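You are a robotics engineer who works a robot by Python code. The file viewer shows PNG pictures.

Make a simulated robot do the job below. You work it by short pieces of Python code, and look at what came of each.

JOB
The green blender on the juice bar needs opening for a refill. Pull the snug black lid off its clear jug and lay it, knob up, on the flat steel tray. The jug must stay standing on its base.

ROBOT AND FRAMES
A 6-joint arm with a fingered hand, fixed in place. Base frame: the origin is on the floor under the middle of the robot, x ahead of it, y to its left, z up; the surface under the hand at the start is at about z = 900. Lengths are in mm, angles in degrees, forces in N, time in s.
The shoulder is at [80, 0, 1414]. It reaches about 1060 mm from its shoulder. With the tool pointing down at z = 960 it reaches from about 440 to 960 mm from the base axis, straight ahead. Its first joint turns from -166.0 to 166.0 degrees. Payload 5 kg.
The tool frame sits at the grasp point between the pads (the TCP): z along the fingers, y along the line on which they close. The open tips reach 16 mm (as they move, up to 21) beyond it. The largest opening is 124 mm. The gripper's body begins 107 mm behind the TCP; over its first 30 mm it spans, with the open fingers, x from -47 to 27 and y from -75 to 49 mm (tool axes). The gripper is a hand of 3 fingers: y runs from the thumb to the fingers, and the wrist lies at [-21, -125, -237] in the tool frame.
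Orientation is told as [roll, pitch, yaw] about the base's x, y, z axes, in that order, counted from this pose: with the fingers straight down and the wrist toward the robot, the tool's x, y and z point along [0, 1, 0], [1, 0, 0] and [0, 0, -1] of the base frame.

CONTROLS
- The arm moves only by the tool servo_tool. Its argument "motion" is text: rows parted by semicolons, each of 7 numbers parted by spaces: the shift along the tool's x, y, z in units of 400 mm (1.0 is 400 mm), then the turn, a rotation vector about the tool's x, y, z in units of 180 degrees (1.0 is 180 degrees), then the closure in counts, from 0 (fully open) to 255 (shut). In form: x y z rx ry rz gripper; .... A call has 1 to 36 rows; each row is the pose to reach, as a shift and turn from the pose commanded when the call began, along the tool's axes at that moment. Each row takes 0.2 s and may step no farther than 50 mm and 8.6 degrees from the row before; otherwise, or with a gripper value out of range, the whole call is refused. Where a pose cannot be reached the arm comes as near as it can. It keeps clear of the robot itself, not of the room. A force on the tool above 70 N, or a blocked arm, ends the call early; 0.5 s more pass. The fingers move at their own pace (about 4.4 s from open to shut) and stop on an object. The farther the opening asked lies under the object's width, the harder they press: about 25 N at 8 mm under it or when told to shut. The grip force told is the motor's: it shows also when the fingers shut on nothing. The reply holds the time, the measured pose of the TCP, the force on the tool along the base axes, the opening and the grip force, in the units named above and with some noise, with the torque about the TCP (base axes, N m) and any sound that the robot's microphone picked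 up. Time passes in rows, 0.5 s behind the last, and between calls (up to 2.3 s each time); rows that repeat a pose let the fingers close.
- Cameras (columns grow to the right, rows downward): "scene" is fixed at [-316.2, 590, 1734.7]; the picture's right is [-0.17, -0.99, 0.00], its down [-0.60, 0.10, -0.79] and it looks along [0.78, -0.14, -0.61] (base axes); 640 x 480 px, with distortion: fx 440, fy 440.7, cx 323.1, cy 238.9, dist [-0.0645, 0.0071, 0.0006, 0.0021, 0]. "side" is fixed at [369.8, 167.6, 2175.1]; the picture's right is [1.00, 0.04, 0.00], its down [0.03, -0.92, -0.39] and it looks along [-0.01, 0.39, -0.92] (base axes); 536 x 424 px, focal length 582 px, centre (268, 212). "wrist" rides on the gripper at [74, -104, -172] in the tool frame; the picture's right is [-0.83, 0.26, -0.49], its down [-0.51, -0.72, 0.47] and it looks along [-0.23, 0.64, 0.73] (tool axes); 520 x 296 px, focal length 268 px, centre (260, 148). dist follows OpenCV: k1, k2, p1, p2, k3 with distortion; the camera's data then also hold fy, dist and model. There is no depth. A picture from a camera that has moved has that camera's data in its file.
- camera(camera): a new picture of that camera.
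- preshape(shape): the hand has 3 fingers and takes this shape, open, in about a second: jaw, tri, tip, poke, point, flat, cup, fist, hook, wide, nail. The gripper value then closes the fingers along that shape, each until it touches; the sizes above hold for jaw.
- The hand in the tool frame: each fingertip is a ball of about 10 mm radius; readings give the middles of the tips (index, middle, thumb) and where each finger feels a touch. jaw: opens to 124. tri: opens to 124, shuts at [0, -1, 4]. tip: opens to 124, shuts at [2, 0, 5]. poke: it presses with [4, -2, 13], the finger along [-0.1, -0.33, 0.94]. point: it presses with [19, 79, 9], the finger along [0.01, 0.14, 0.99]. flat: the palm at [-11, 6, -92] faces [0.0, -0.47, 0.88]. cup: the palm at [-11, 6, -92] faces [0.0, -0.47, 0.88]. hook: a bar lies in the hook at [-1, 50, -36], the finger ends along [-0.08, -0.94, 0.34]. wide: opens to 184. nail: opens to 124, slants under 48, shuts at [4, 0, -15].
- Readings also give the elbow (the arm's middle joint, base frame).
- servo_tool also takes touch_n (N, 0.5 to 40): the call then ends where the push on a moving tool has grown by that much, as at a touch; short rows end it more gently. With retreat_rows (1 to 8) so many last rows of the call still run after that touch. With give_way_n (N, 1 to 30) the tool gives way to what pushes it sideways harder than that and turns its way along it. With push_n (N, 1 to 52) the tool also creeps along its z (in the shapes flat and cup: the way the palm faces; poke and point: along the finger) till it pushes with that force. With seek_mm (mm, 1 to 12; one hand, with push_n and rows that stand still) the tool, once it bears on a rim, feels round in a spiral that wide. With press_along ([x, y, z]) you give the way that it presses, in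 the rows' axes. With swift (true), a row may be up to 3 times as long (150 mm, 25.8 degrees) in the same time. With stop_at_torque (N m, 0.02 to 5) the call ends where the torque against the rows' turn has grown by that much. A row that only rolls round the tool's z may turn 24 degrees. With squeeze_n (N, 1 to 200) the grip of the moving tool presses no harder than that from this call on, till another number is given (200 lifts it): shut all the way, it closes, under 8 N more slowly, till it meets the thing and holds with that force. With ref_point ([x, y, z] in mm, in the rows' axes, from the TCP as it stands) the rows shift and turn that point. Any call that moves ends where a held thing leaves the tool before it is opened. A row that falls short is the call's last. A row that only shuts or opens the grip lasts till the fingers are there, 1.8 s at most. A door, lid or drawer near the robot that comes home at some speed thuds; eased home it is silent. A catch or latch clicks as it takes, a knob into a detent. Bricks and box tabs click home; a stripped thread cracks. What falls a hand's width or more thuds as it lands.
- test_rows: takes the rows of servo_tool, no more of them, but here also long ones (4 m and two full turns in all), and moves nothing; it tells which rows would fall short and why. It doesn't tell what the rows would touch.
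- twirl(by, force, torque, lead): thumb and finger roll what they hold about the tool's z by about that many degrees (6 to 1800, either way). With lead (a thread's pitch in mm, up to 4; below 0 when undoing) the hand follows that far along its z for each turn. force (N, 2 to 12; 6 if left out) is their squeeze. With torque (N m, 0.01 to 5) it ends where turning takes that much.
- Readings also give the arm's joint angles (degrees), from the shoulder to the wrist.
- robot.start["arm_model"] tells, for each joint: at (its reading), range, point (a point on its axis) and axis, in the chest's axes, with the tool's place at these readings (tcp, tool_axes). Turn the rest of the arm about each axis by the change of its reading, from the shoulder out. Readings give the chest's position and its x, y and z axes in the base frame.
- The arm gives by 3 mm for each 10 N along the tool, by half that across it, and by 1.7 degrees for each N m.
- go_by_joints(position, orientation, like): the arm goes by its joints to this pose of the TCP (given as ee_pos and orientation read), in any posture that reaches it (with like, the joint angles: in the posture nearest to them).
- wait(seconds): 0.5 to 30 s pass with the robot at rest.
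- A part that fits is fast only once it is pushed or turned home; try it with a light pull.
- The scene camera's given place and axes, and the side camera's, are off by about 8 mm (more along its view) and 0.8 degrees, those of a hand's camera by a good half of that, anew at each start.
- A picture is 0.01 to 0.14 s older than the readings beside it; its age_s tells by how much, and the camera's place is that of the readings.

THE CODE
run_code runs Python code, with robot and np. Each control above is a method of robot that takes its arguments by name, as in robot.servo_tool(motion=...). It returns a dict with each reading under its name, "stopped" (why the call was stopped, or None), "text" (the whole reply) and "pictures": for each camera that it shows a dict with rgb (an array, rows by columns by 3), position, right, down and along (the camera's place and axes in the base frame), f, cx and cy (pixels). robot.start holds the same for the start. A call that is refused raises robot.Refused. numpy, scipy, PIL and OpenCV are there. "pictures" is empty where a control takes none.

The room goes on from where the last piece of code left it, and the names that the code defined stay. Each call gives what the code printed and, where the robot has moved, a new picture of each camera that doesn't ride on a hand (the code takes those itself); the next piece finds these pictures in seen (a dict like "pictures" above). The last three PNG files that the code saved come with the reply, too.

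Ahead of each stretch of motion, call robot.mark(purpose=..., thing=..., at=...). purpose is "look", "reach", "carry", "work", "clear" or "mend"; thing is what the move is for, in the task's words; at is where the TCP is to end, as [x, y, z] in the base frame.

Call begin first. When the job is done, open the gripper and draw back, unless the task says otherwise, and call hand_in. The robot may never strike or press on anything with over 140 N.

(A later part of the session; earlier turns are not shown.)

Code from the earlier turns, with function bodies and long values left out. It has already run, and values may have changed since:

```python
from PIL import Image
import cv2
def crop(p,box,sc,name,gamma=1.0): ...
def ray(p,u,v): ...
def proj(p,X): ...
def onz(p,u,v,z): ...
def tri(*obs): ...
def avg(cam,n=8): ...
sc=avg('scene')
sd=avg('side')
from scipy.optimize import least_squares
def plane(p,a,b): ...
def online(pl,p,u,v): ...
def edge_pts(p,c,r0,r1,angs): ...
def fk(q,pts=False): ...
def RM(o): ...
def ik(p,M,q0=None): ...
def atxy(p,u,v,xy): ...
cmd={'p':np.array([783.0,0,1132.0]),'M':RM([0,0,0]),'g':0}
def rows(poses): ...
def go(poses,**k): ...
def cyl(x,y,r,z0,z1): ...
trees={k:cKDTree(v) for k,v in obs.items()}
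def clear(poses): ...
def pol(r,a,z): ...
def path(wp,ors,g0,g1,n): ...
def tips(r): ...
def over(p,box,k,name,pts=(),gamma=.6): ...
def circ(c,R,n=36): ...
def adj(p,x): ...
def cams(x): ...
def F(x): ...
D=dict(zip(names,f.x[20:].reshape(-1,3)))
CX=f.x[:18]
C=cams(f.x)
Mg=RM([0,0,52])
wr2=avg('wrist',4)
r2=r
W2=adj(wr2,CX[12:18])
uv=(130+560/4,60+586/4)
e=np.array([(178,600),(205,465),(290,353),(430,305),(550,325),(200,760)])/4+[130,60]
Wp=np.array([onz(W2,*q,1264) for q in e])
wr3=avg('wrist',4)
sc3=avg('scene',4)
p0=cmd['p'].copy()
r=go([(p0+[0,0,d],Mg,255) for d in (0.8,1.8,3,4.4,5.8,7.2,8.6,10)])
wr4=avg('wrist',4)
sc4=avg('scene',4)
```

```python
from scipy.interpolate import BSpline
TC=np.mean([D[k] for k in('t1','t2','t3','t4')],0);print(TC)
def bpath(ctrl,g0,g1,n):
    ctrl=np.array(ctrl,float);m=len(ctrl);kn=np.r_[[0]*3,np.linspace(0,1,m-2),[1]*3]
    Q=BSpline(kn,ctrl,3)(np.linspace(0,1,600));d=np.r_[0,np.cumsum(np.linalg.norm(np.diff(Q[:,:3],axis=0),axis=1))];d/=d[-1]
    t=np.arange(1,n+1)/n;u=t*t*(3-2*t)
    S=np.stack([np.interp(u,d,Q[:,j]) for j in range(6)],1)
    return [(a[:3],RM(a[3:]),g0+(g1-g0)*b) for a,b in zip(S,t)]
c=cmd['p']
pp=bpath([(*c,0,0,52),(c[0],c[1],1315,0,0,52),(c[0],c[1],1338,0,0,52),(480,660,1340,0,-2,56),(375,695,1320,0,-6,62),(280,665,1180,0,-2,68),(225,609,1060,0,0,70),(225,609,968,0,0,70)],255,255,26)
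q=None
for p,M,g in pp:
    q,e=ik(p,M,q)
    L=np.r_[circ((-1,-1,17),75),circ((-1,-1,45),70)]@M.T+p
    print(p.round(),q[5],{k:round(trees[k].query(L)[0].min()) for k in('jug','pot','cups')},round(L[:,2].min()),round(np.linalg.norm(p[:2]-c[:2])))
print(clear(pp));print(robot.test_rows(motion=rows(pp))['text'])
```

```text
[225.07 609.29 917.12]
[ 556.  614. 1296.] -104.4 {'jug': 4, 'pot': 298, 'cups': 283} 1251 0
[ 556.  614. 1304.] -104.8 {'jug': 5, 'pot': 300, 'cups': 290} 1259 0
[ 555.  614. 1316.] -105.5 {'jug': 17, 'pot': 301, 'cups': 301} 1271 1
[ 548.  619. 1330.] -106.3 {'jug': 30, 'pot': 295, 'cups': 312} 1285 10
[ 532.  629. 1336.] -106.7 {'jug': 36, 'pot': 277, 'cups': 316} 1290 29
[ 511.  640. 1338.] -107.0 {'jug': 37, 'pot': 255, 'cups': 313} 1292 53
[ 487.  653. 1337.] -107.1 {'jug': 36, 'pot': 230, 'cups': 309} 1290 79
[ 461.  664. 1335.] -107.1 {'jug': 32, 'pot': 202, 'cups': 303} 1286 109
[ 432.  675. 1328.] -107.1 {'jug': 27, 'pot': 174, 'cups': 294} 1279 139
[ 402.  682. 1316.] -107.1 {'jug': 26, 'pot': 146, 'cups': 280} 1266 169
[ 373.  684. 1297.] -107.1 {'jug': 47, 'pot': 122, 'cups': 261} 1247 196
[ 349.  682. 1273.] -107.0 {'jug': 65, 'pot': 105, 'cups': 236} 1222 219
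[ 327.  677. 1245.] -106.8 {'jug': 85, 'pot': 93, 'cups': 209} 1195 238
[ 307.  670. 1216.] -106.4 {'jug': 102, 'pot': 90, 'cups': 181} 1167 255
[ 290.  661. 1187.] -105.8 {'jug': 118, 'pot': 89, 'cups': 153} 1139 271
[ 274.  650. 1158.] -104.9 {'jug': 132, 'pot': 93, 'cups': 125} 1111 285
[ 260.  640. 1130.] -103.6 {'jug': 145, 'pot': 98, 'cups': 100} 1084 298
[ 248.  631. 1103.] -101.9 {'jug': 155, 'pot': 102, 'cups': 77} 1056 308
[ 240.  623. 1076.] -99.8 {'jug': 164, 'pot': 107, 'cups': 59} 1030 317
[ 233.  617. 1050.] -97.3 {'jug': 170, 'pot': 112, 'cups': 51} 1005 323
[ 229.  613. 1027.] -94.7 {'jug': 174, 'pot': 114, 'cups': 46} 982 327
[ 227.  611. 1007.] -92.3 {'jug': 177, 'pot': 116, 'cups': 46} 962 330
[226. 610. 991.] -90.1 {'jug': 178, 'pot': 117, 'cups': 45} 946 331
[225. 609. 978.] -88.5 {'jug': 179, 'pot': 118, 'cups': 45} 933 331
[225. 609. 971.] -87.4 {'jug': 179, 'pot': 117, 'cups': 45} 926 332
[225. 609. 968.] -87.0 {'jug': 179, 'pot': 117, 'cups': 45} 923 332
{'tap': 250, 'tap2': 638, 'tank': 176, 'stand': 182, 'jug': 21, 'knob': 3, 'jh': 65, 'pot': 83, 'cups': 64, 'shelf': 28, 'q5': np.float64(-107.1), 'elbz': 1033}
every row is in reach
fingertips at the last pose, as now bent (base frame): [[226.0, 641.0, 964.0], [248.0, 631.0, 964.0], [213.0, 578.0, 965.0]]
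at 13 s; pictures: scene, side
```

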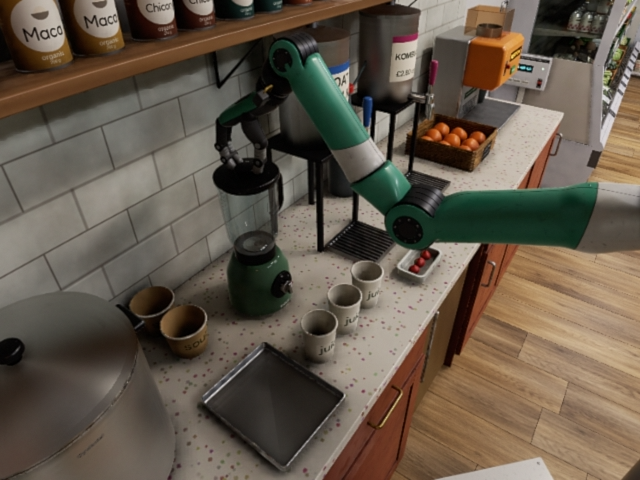

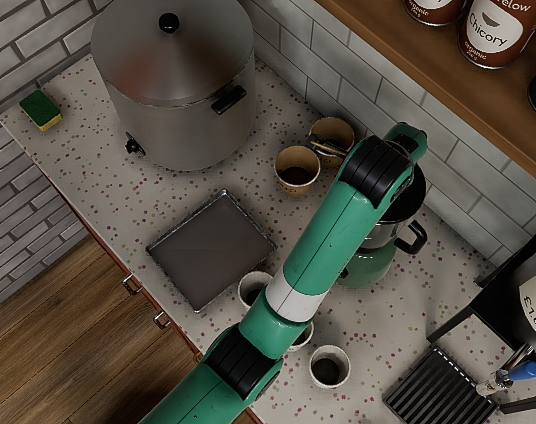

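```python
pp=bpath([(*c,0,0,52),(c[0],c[1],1322,0,0,52),(c[0],c[1],1342,0,0,52),(480,660,1343,0,-2,56),(372,696,1326,0,-6,62),(280,665,1180,0,-2,68),(225,609,1060,0,0,70),(225,609,962,0,0,70)],255,255,27)
t=robot.test_rows(motion=rows(pp))['text'];assert 'every row' in t
robot.mark(purpose='carry',thing="black lid",at=[225,609,962])
r=go(pp)
wr5=avg('wrist',4);sc5=avg('scene',4);sd5=avg('side',4)
pts=[(circ((225,609,903),74),'yellow')]
over(adj(wr5,CX[12:18]),(0,0,520,296),2,'a.png',pts)
over(adj(sc5,CX[:6]),(180,290,380,480),5,'b.png',pts)
over(adj(sd5,CX[6:12]),(120,160,300,330),5,'c.png',pts)
```

```text
t: 18.7
ee_pos: [224.4, 610.4, 962.7]
orientation: [-0.1, -0.2, 70.0]
contact_force: [0.4, 0.6, -0.6]
wrist_torque: [0.0, -0.01, 0.0]
finger_gap: 40.9
finger_force: 24.9
shape: jaw
fingertips: [[8.9, 29.6, 5.0], [-14.8, 27.6, 5.1], [-0.1, -34.0, 3.8]]
touch: [[7.7, 23.5, 4.8], [-11.6, 21.8, 5.2], [0.9, -25.8, 4.1]]
joint angles: [-76.0, 18.5, 0.0, 104.6, -3.8, -86.0, 5.0]
elbow: [118.2, 164.6, 1034.4]
joints allow a turn about the tool's z of: [80.0, -100.0]
chest position: [-0.4, 0.1, 1413.0]
chest axes: [[1.0, 0.0, 0.0], [0.0, 1.0, -0.0001], [0.0, 0.0001, 1.0]]
at 19 s; pictures: scene, side, a.png, b.png, c.png
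```

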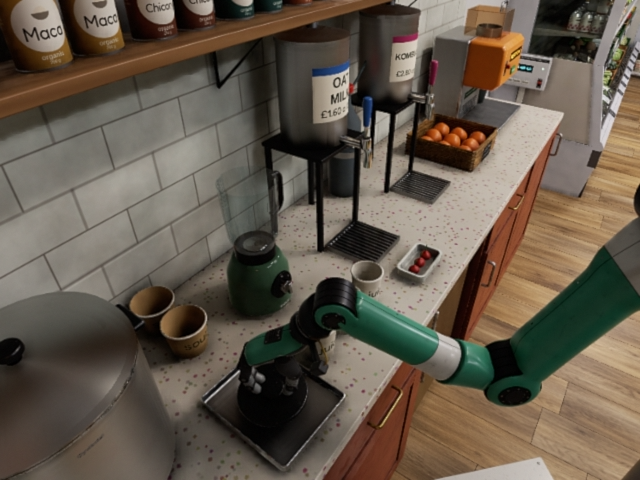

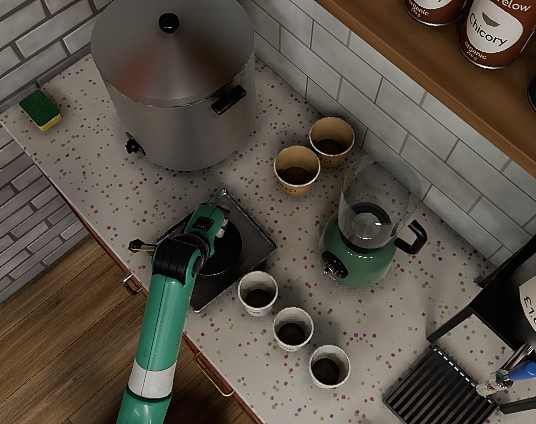

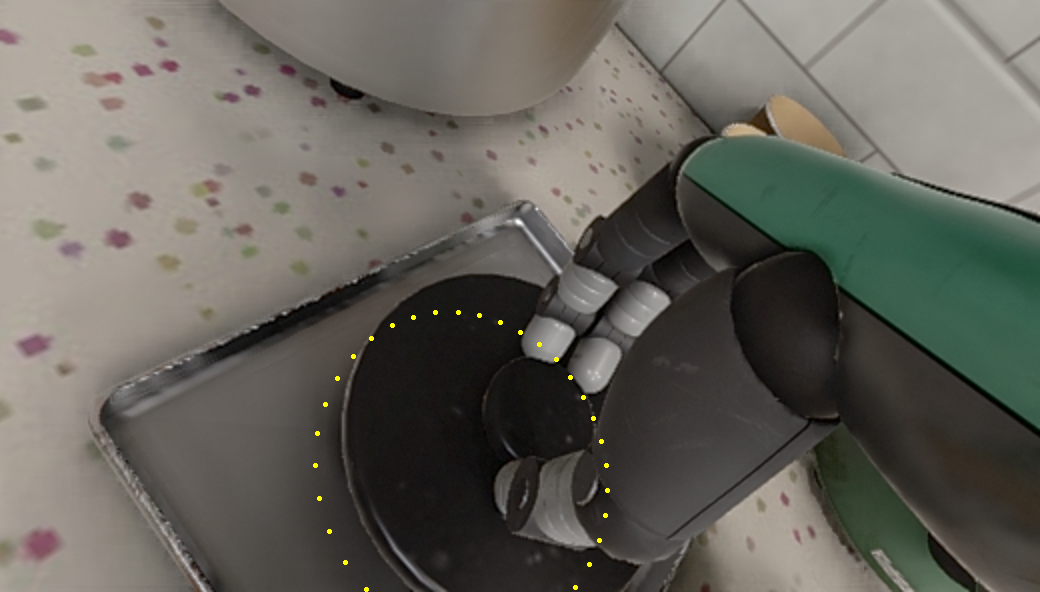

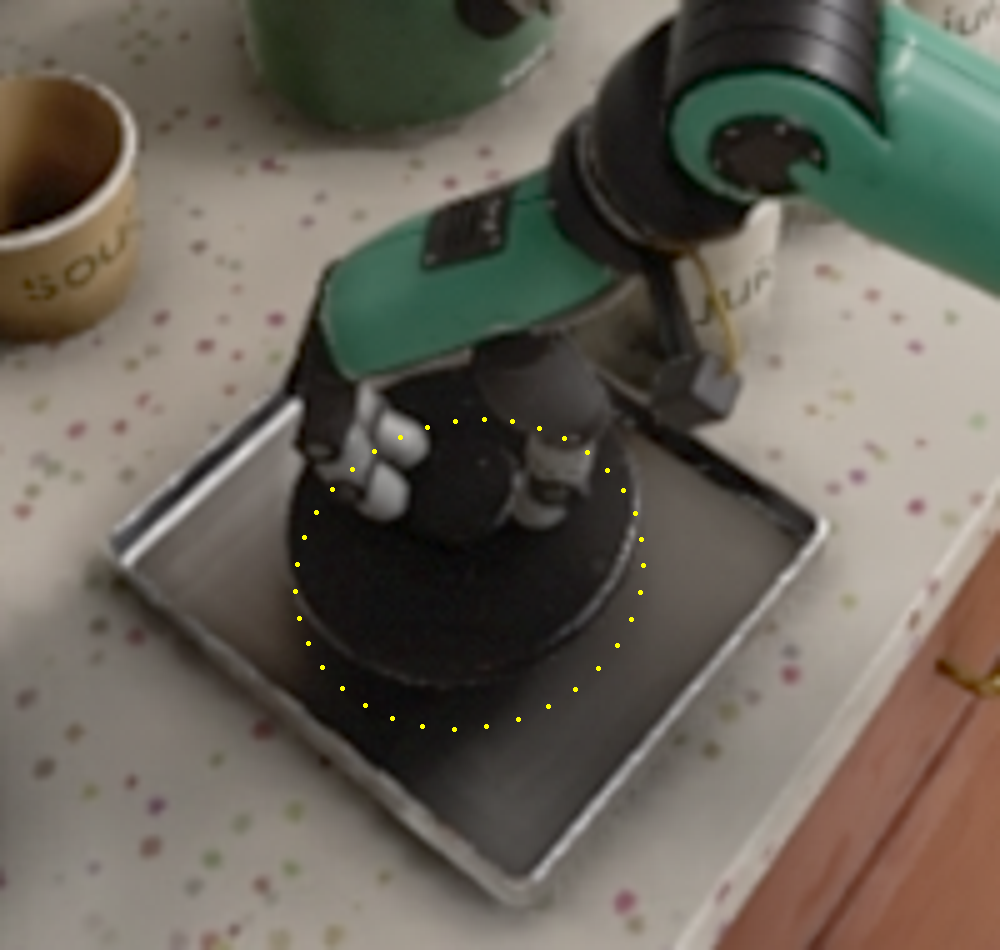

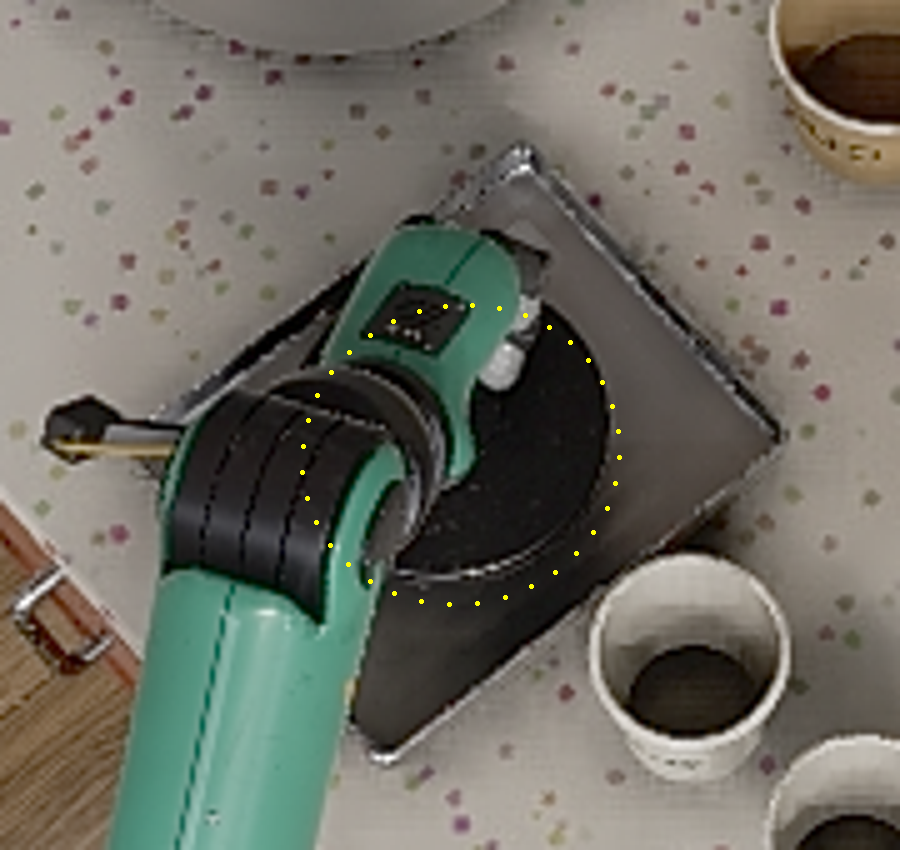

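```python
Mt=cmd['M']
zs=[958,953.5,949.5,946]+list(np.arange(943.5,919,-1.5))
robot.mark(purpose='carry',thing="black lid",at=[225,609,935])
r=go([(np.array([225,609,z]),Mt,255) for z in zs],touch_n=3)
wr6=avg('wrist',4);sc6=avg('scene',4)
over(adj(wr6,CX[12:18]),(0,0,520,296),2,'a.png',pts)
over(adj(sc6,CX[:6]),(180,290,380,480),5,'b.png',pts)
```

```text
t: 20.5
ee_pos: [223.9, 610.3, 946.5]
orientation: [-0.1, -0.1, 70.0]
contact_force: [-0.9, -0.4, 1.6]
wrist_torque: [-0.06, 0.03, 0.0]
finger_gap: 40.9
finger_force: 24.9
shape: jaw
fingertips: [[8.9, 29.6, 5.0], [-14.8, 27.6, 5.1], [-0.1, -34.0, 3.8]]
touch: [[8.4, 23.5, 4.9], [-12.2, 21.7, 4.3], [1.1, -27.1, 4.3]]
joint angles: [-76.0, 17.5, 0.0, 103.1, -3.8, -83.6, 5.2]
elbow: [118.9, 157.8, 1031.6]
joints allow a turn about the tool's z of: [80.0, -110.0]
chest position: [-0.4, 0.1, 1413.0]
chest axes: [[1.0, 0.0, 0.0], [0.0, 1.0, 0.0], [0.0, 0.0, 1.0]]
stopped in row 7: the force on the tool changed by as much as was asked; the commanded pose now lies on the row's line, as far along as the tool got
at 20 s; pictures: scene, side, a.png, b.png
```

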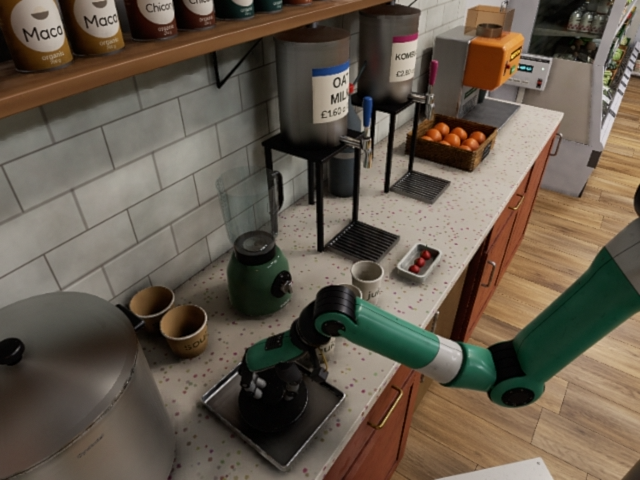

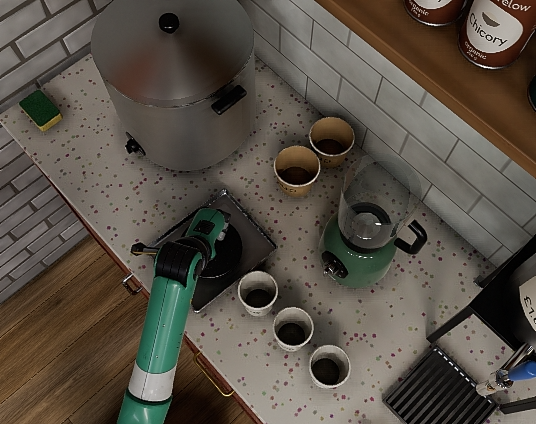

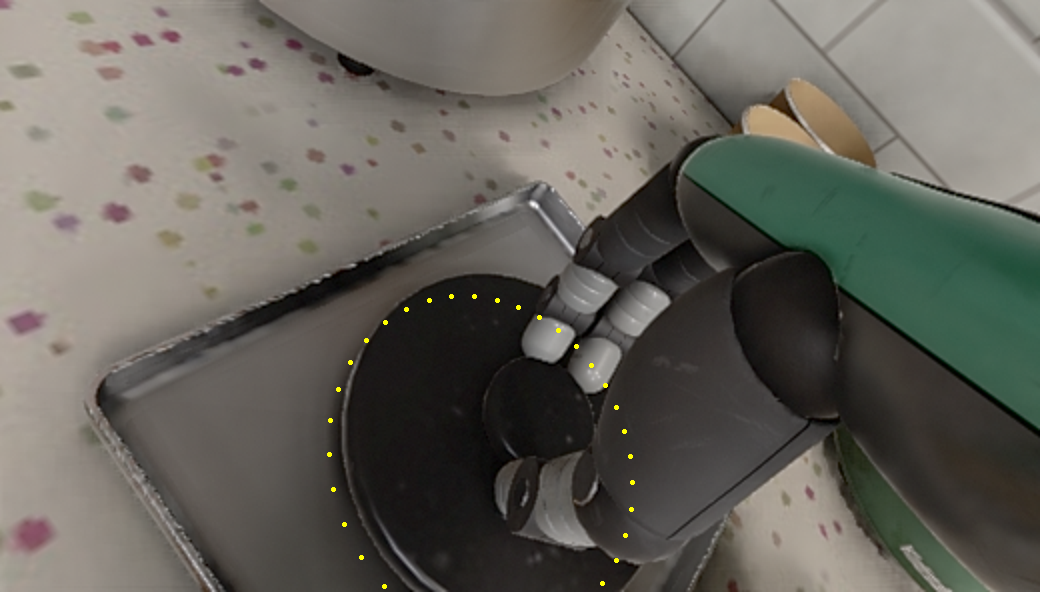

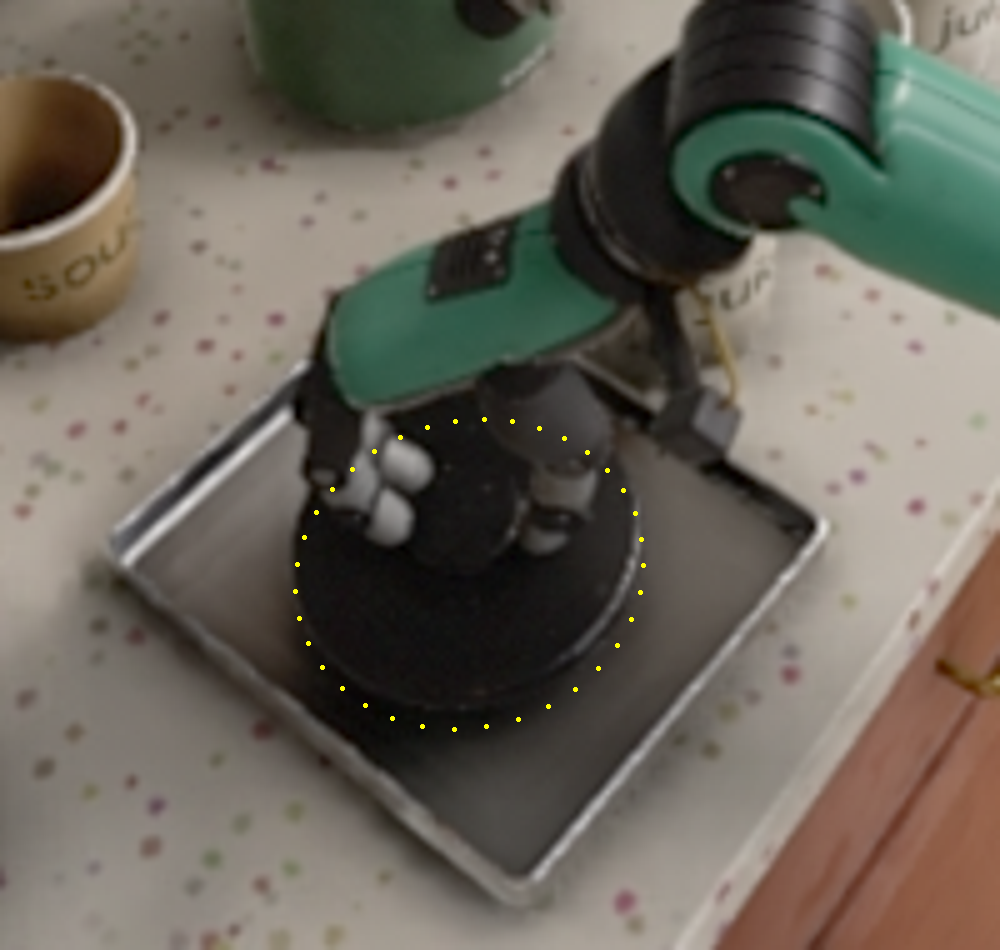

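```python
cmd['M']=Mt;c=cmd['p'].copy()
pp=[(c,Mt,140)]+bpath([(*c,0,0,70),(c[0],c[1],1000,0,0,70),(c[0]-3,c[1]-8,1050,0,0,70),(210,570,1100,0,-5,70)],140,0,11)
t=robot.test_rows(motion=rows(pp))['text'];assert 'every row' in t
robot.mark(purpose='clear',thing="black lid",at=[210,570,1100])
r=go(pp)
wr7=avg('wrist',4);sc7=avg('scene');sd7=avg('side')
crop(wr7,(0,0,520,296),2,'a.png',.55)
def pair(a,b,box,k,name):
    crop(a,box,k,'/tmp/1.png',.6);crop(b,box,k,'/tmp/2.png',.6)
    Image.fromarray(np.hstack([np.array(Image.open('/tmp/1.png')),np.array(Image.open('/tmp/2.png'))])).save(name)
pair(sc,sc7,(120,80,450,480),2,'b.png');pair(sd,sd7,(130,100,450,400),3,'c.png')
```

```text
t: 24.2
ee_pos: [209.8, 569.7, 1098.8]
orientation: [0.1, -4.9, 69.8]
contact_force: [0.2, 0.1, -0.3]
wrist_torque: [0.01, -0.05, 0.0]
finger_gap: 114.3
finger_force: 0.0
shape: jaw
fingertips: [[8.5, 71.1, 3.1], [-16.0, 72.8, 4.7], [-0.3, -72.0, 1.8]]
joint angles: [-76.6, 22.5, 0.0, 122.6, -4.5, -103.3, 4.1]
elbow: [125.1, 190.4, 1043.6]
joints allow a turn about the tool's z of: [50.0, -70.0]
chest position: [-0.4, 0.1, 1413.0]
chest axes: [[1.0, 0.0, 0.0], [0.0, 1.0, -0.0001], [0.0, 0.0001, 1.0]]
at 34 s; pictures: scene, side, 1.png, 2.png, c.png
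```

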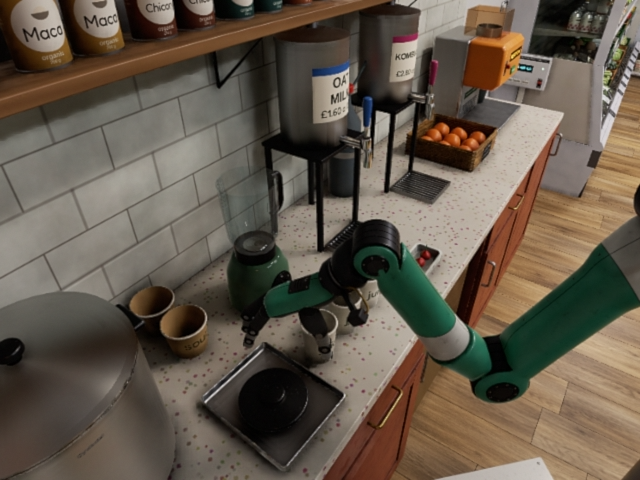

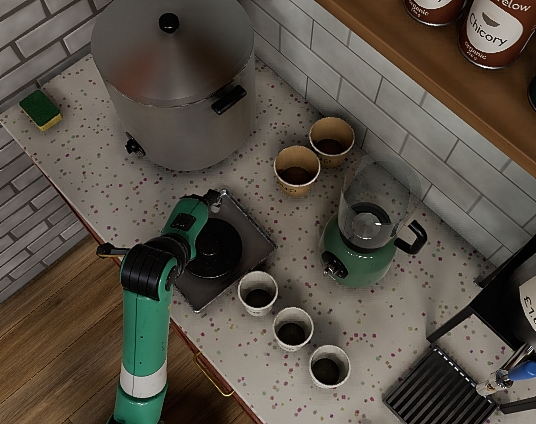

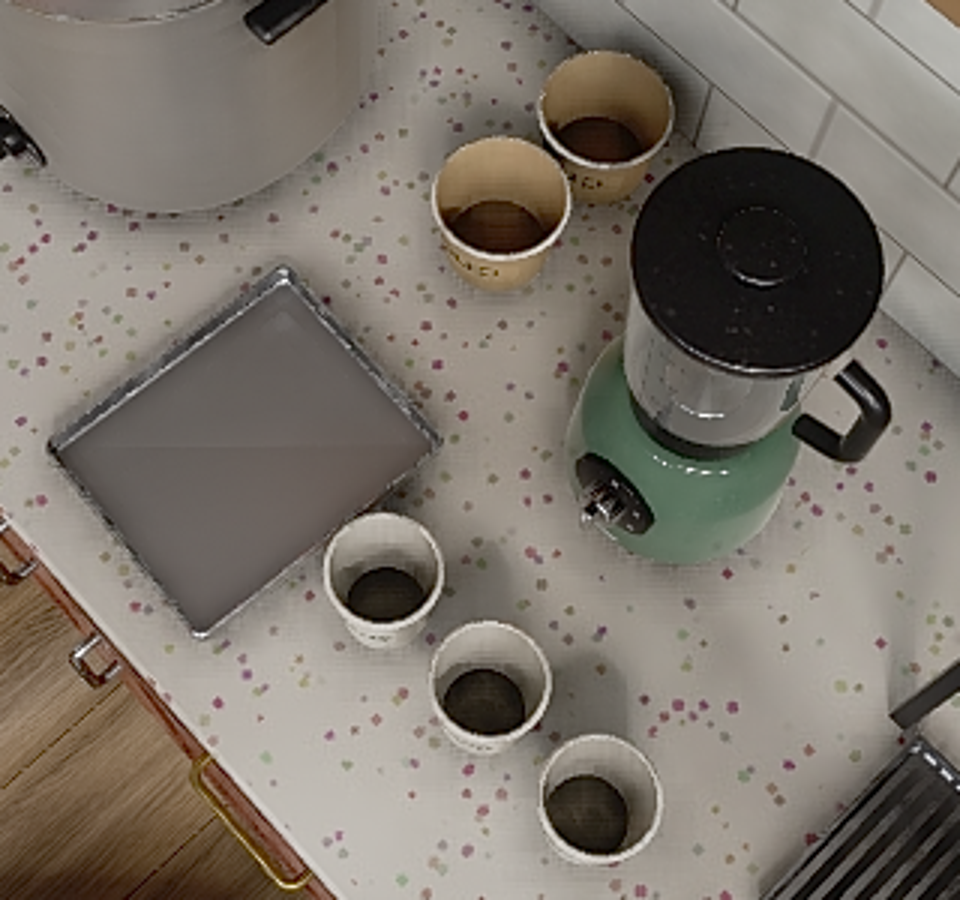

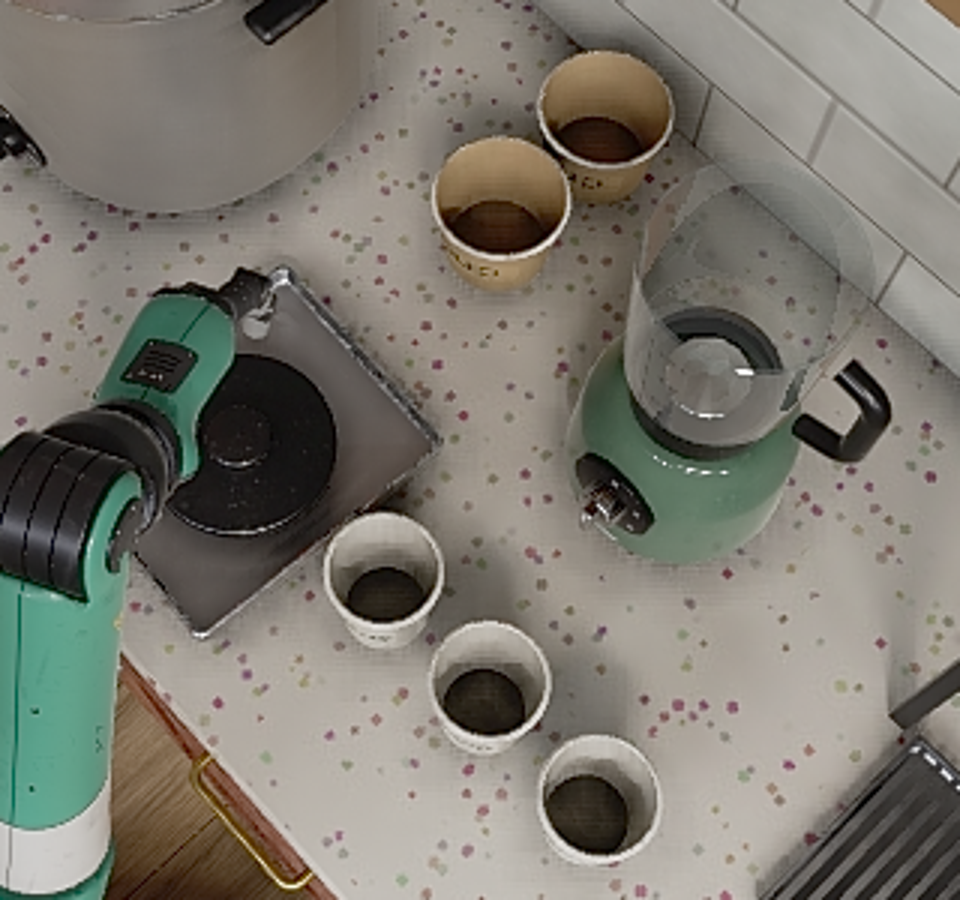

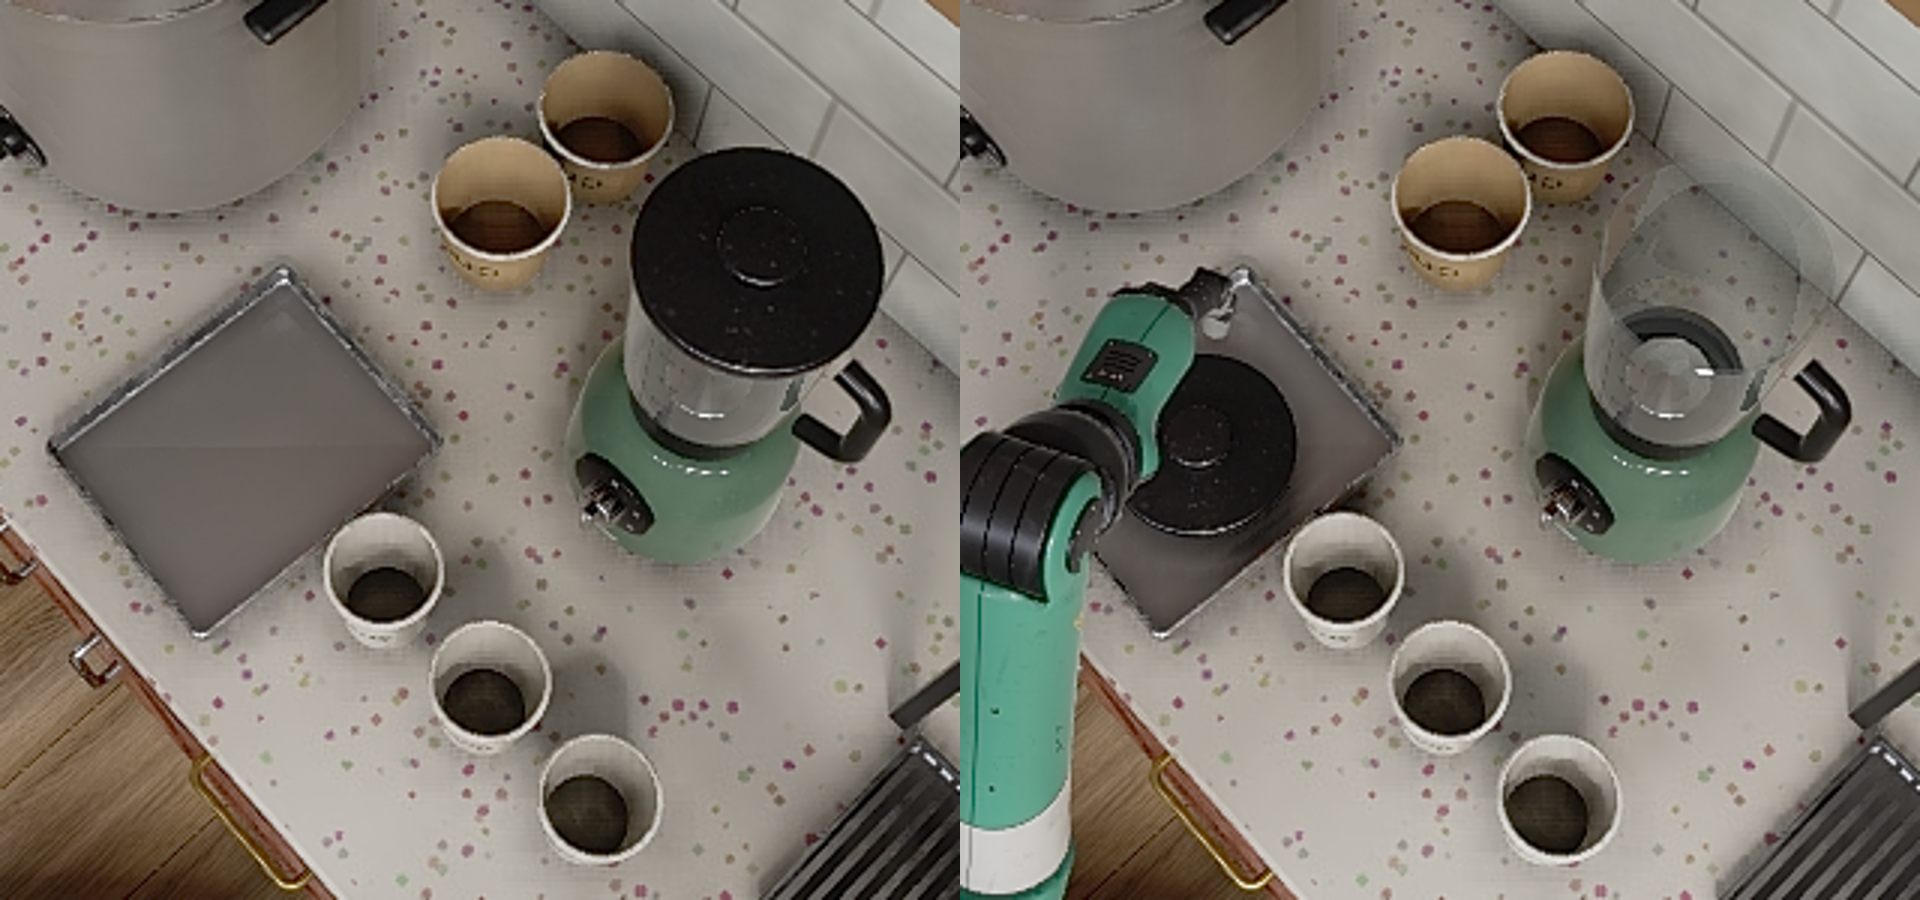

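```python
wr8=avg('wrist',4);sc8=avg('scene')
crop(wr7,(0,0,520,296),2,'a.png',.55);crop(wr8,(0,0,520,296),2,'b.png',.55);crop(sc8,(180,320,370,480),5,'c.png',.55)
g=lambda p:p['rgb'].mean(2)[360:440,230:315]
print(cv2.phaseCorrelate(g(sc7),g(sc8)),np.abs(g(sc7)-g(sc8)).mean())
```

```text
((0.004594952443696343, -0.0046156598886071265), 1.0089996999681594) 0.2638970588235293
at 41 s; pictures: a.png, b.png, c.png
```

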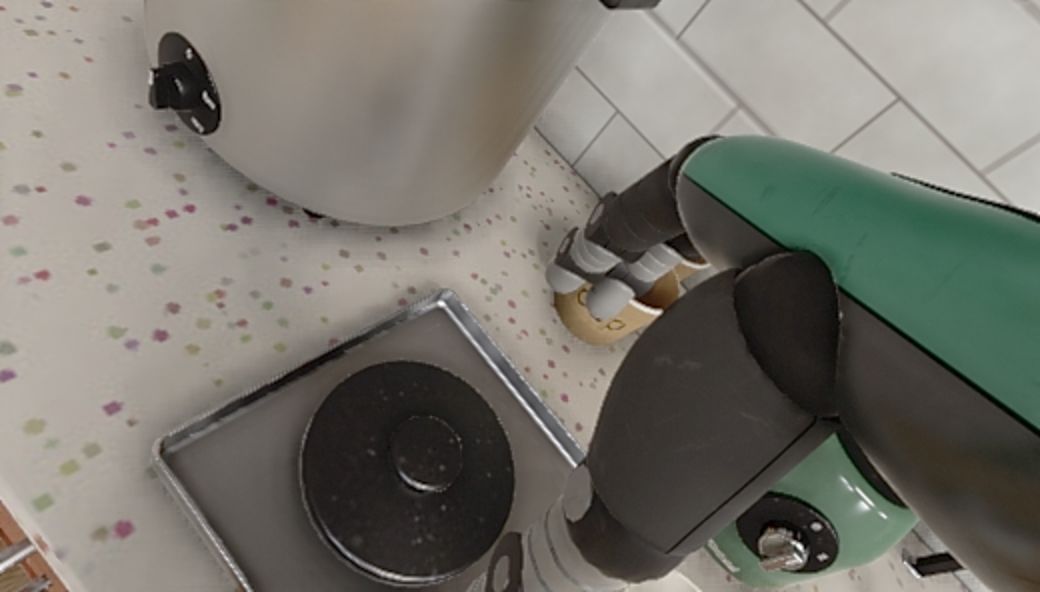

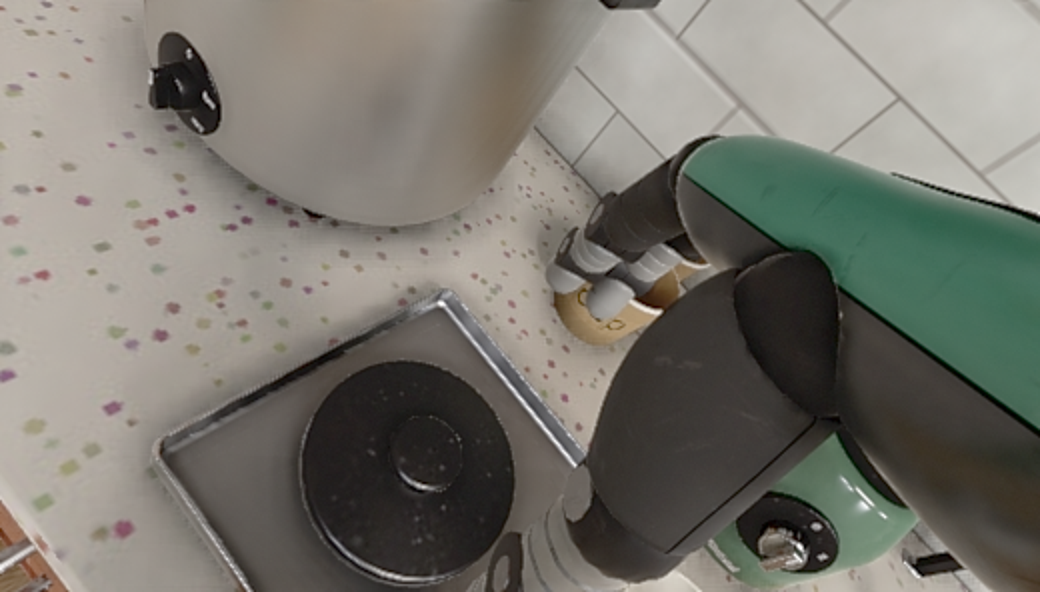

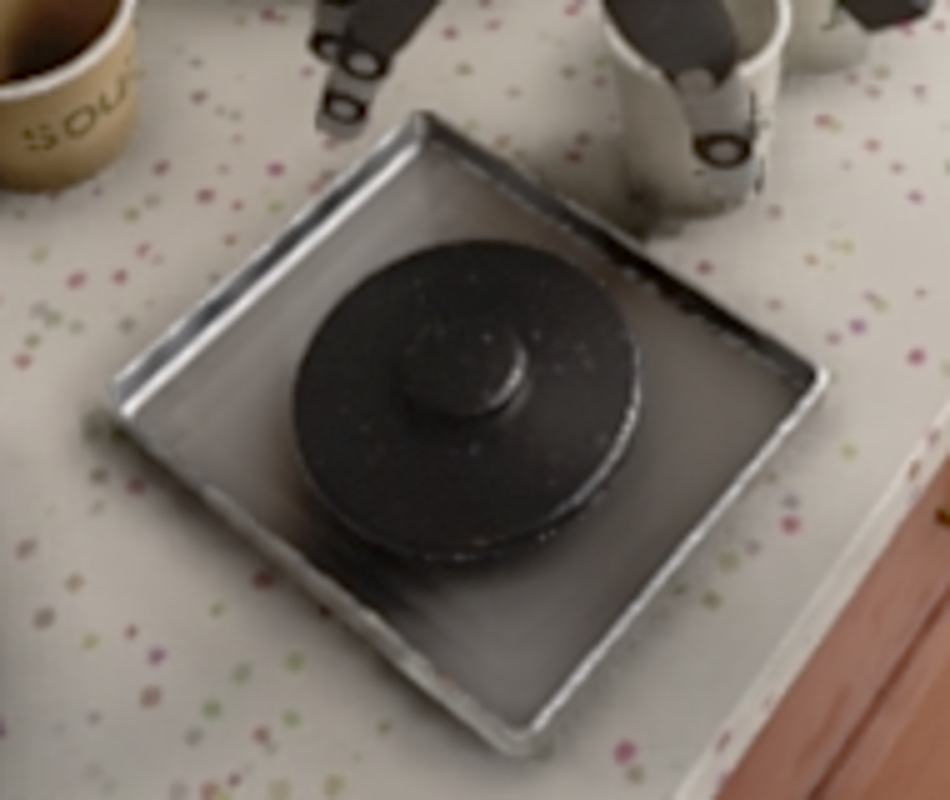

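Request:
hand_in()

```text
Handed in.
```

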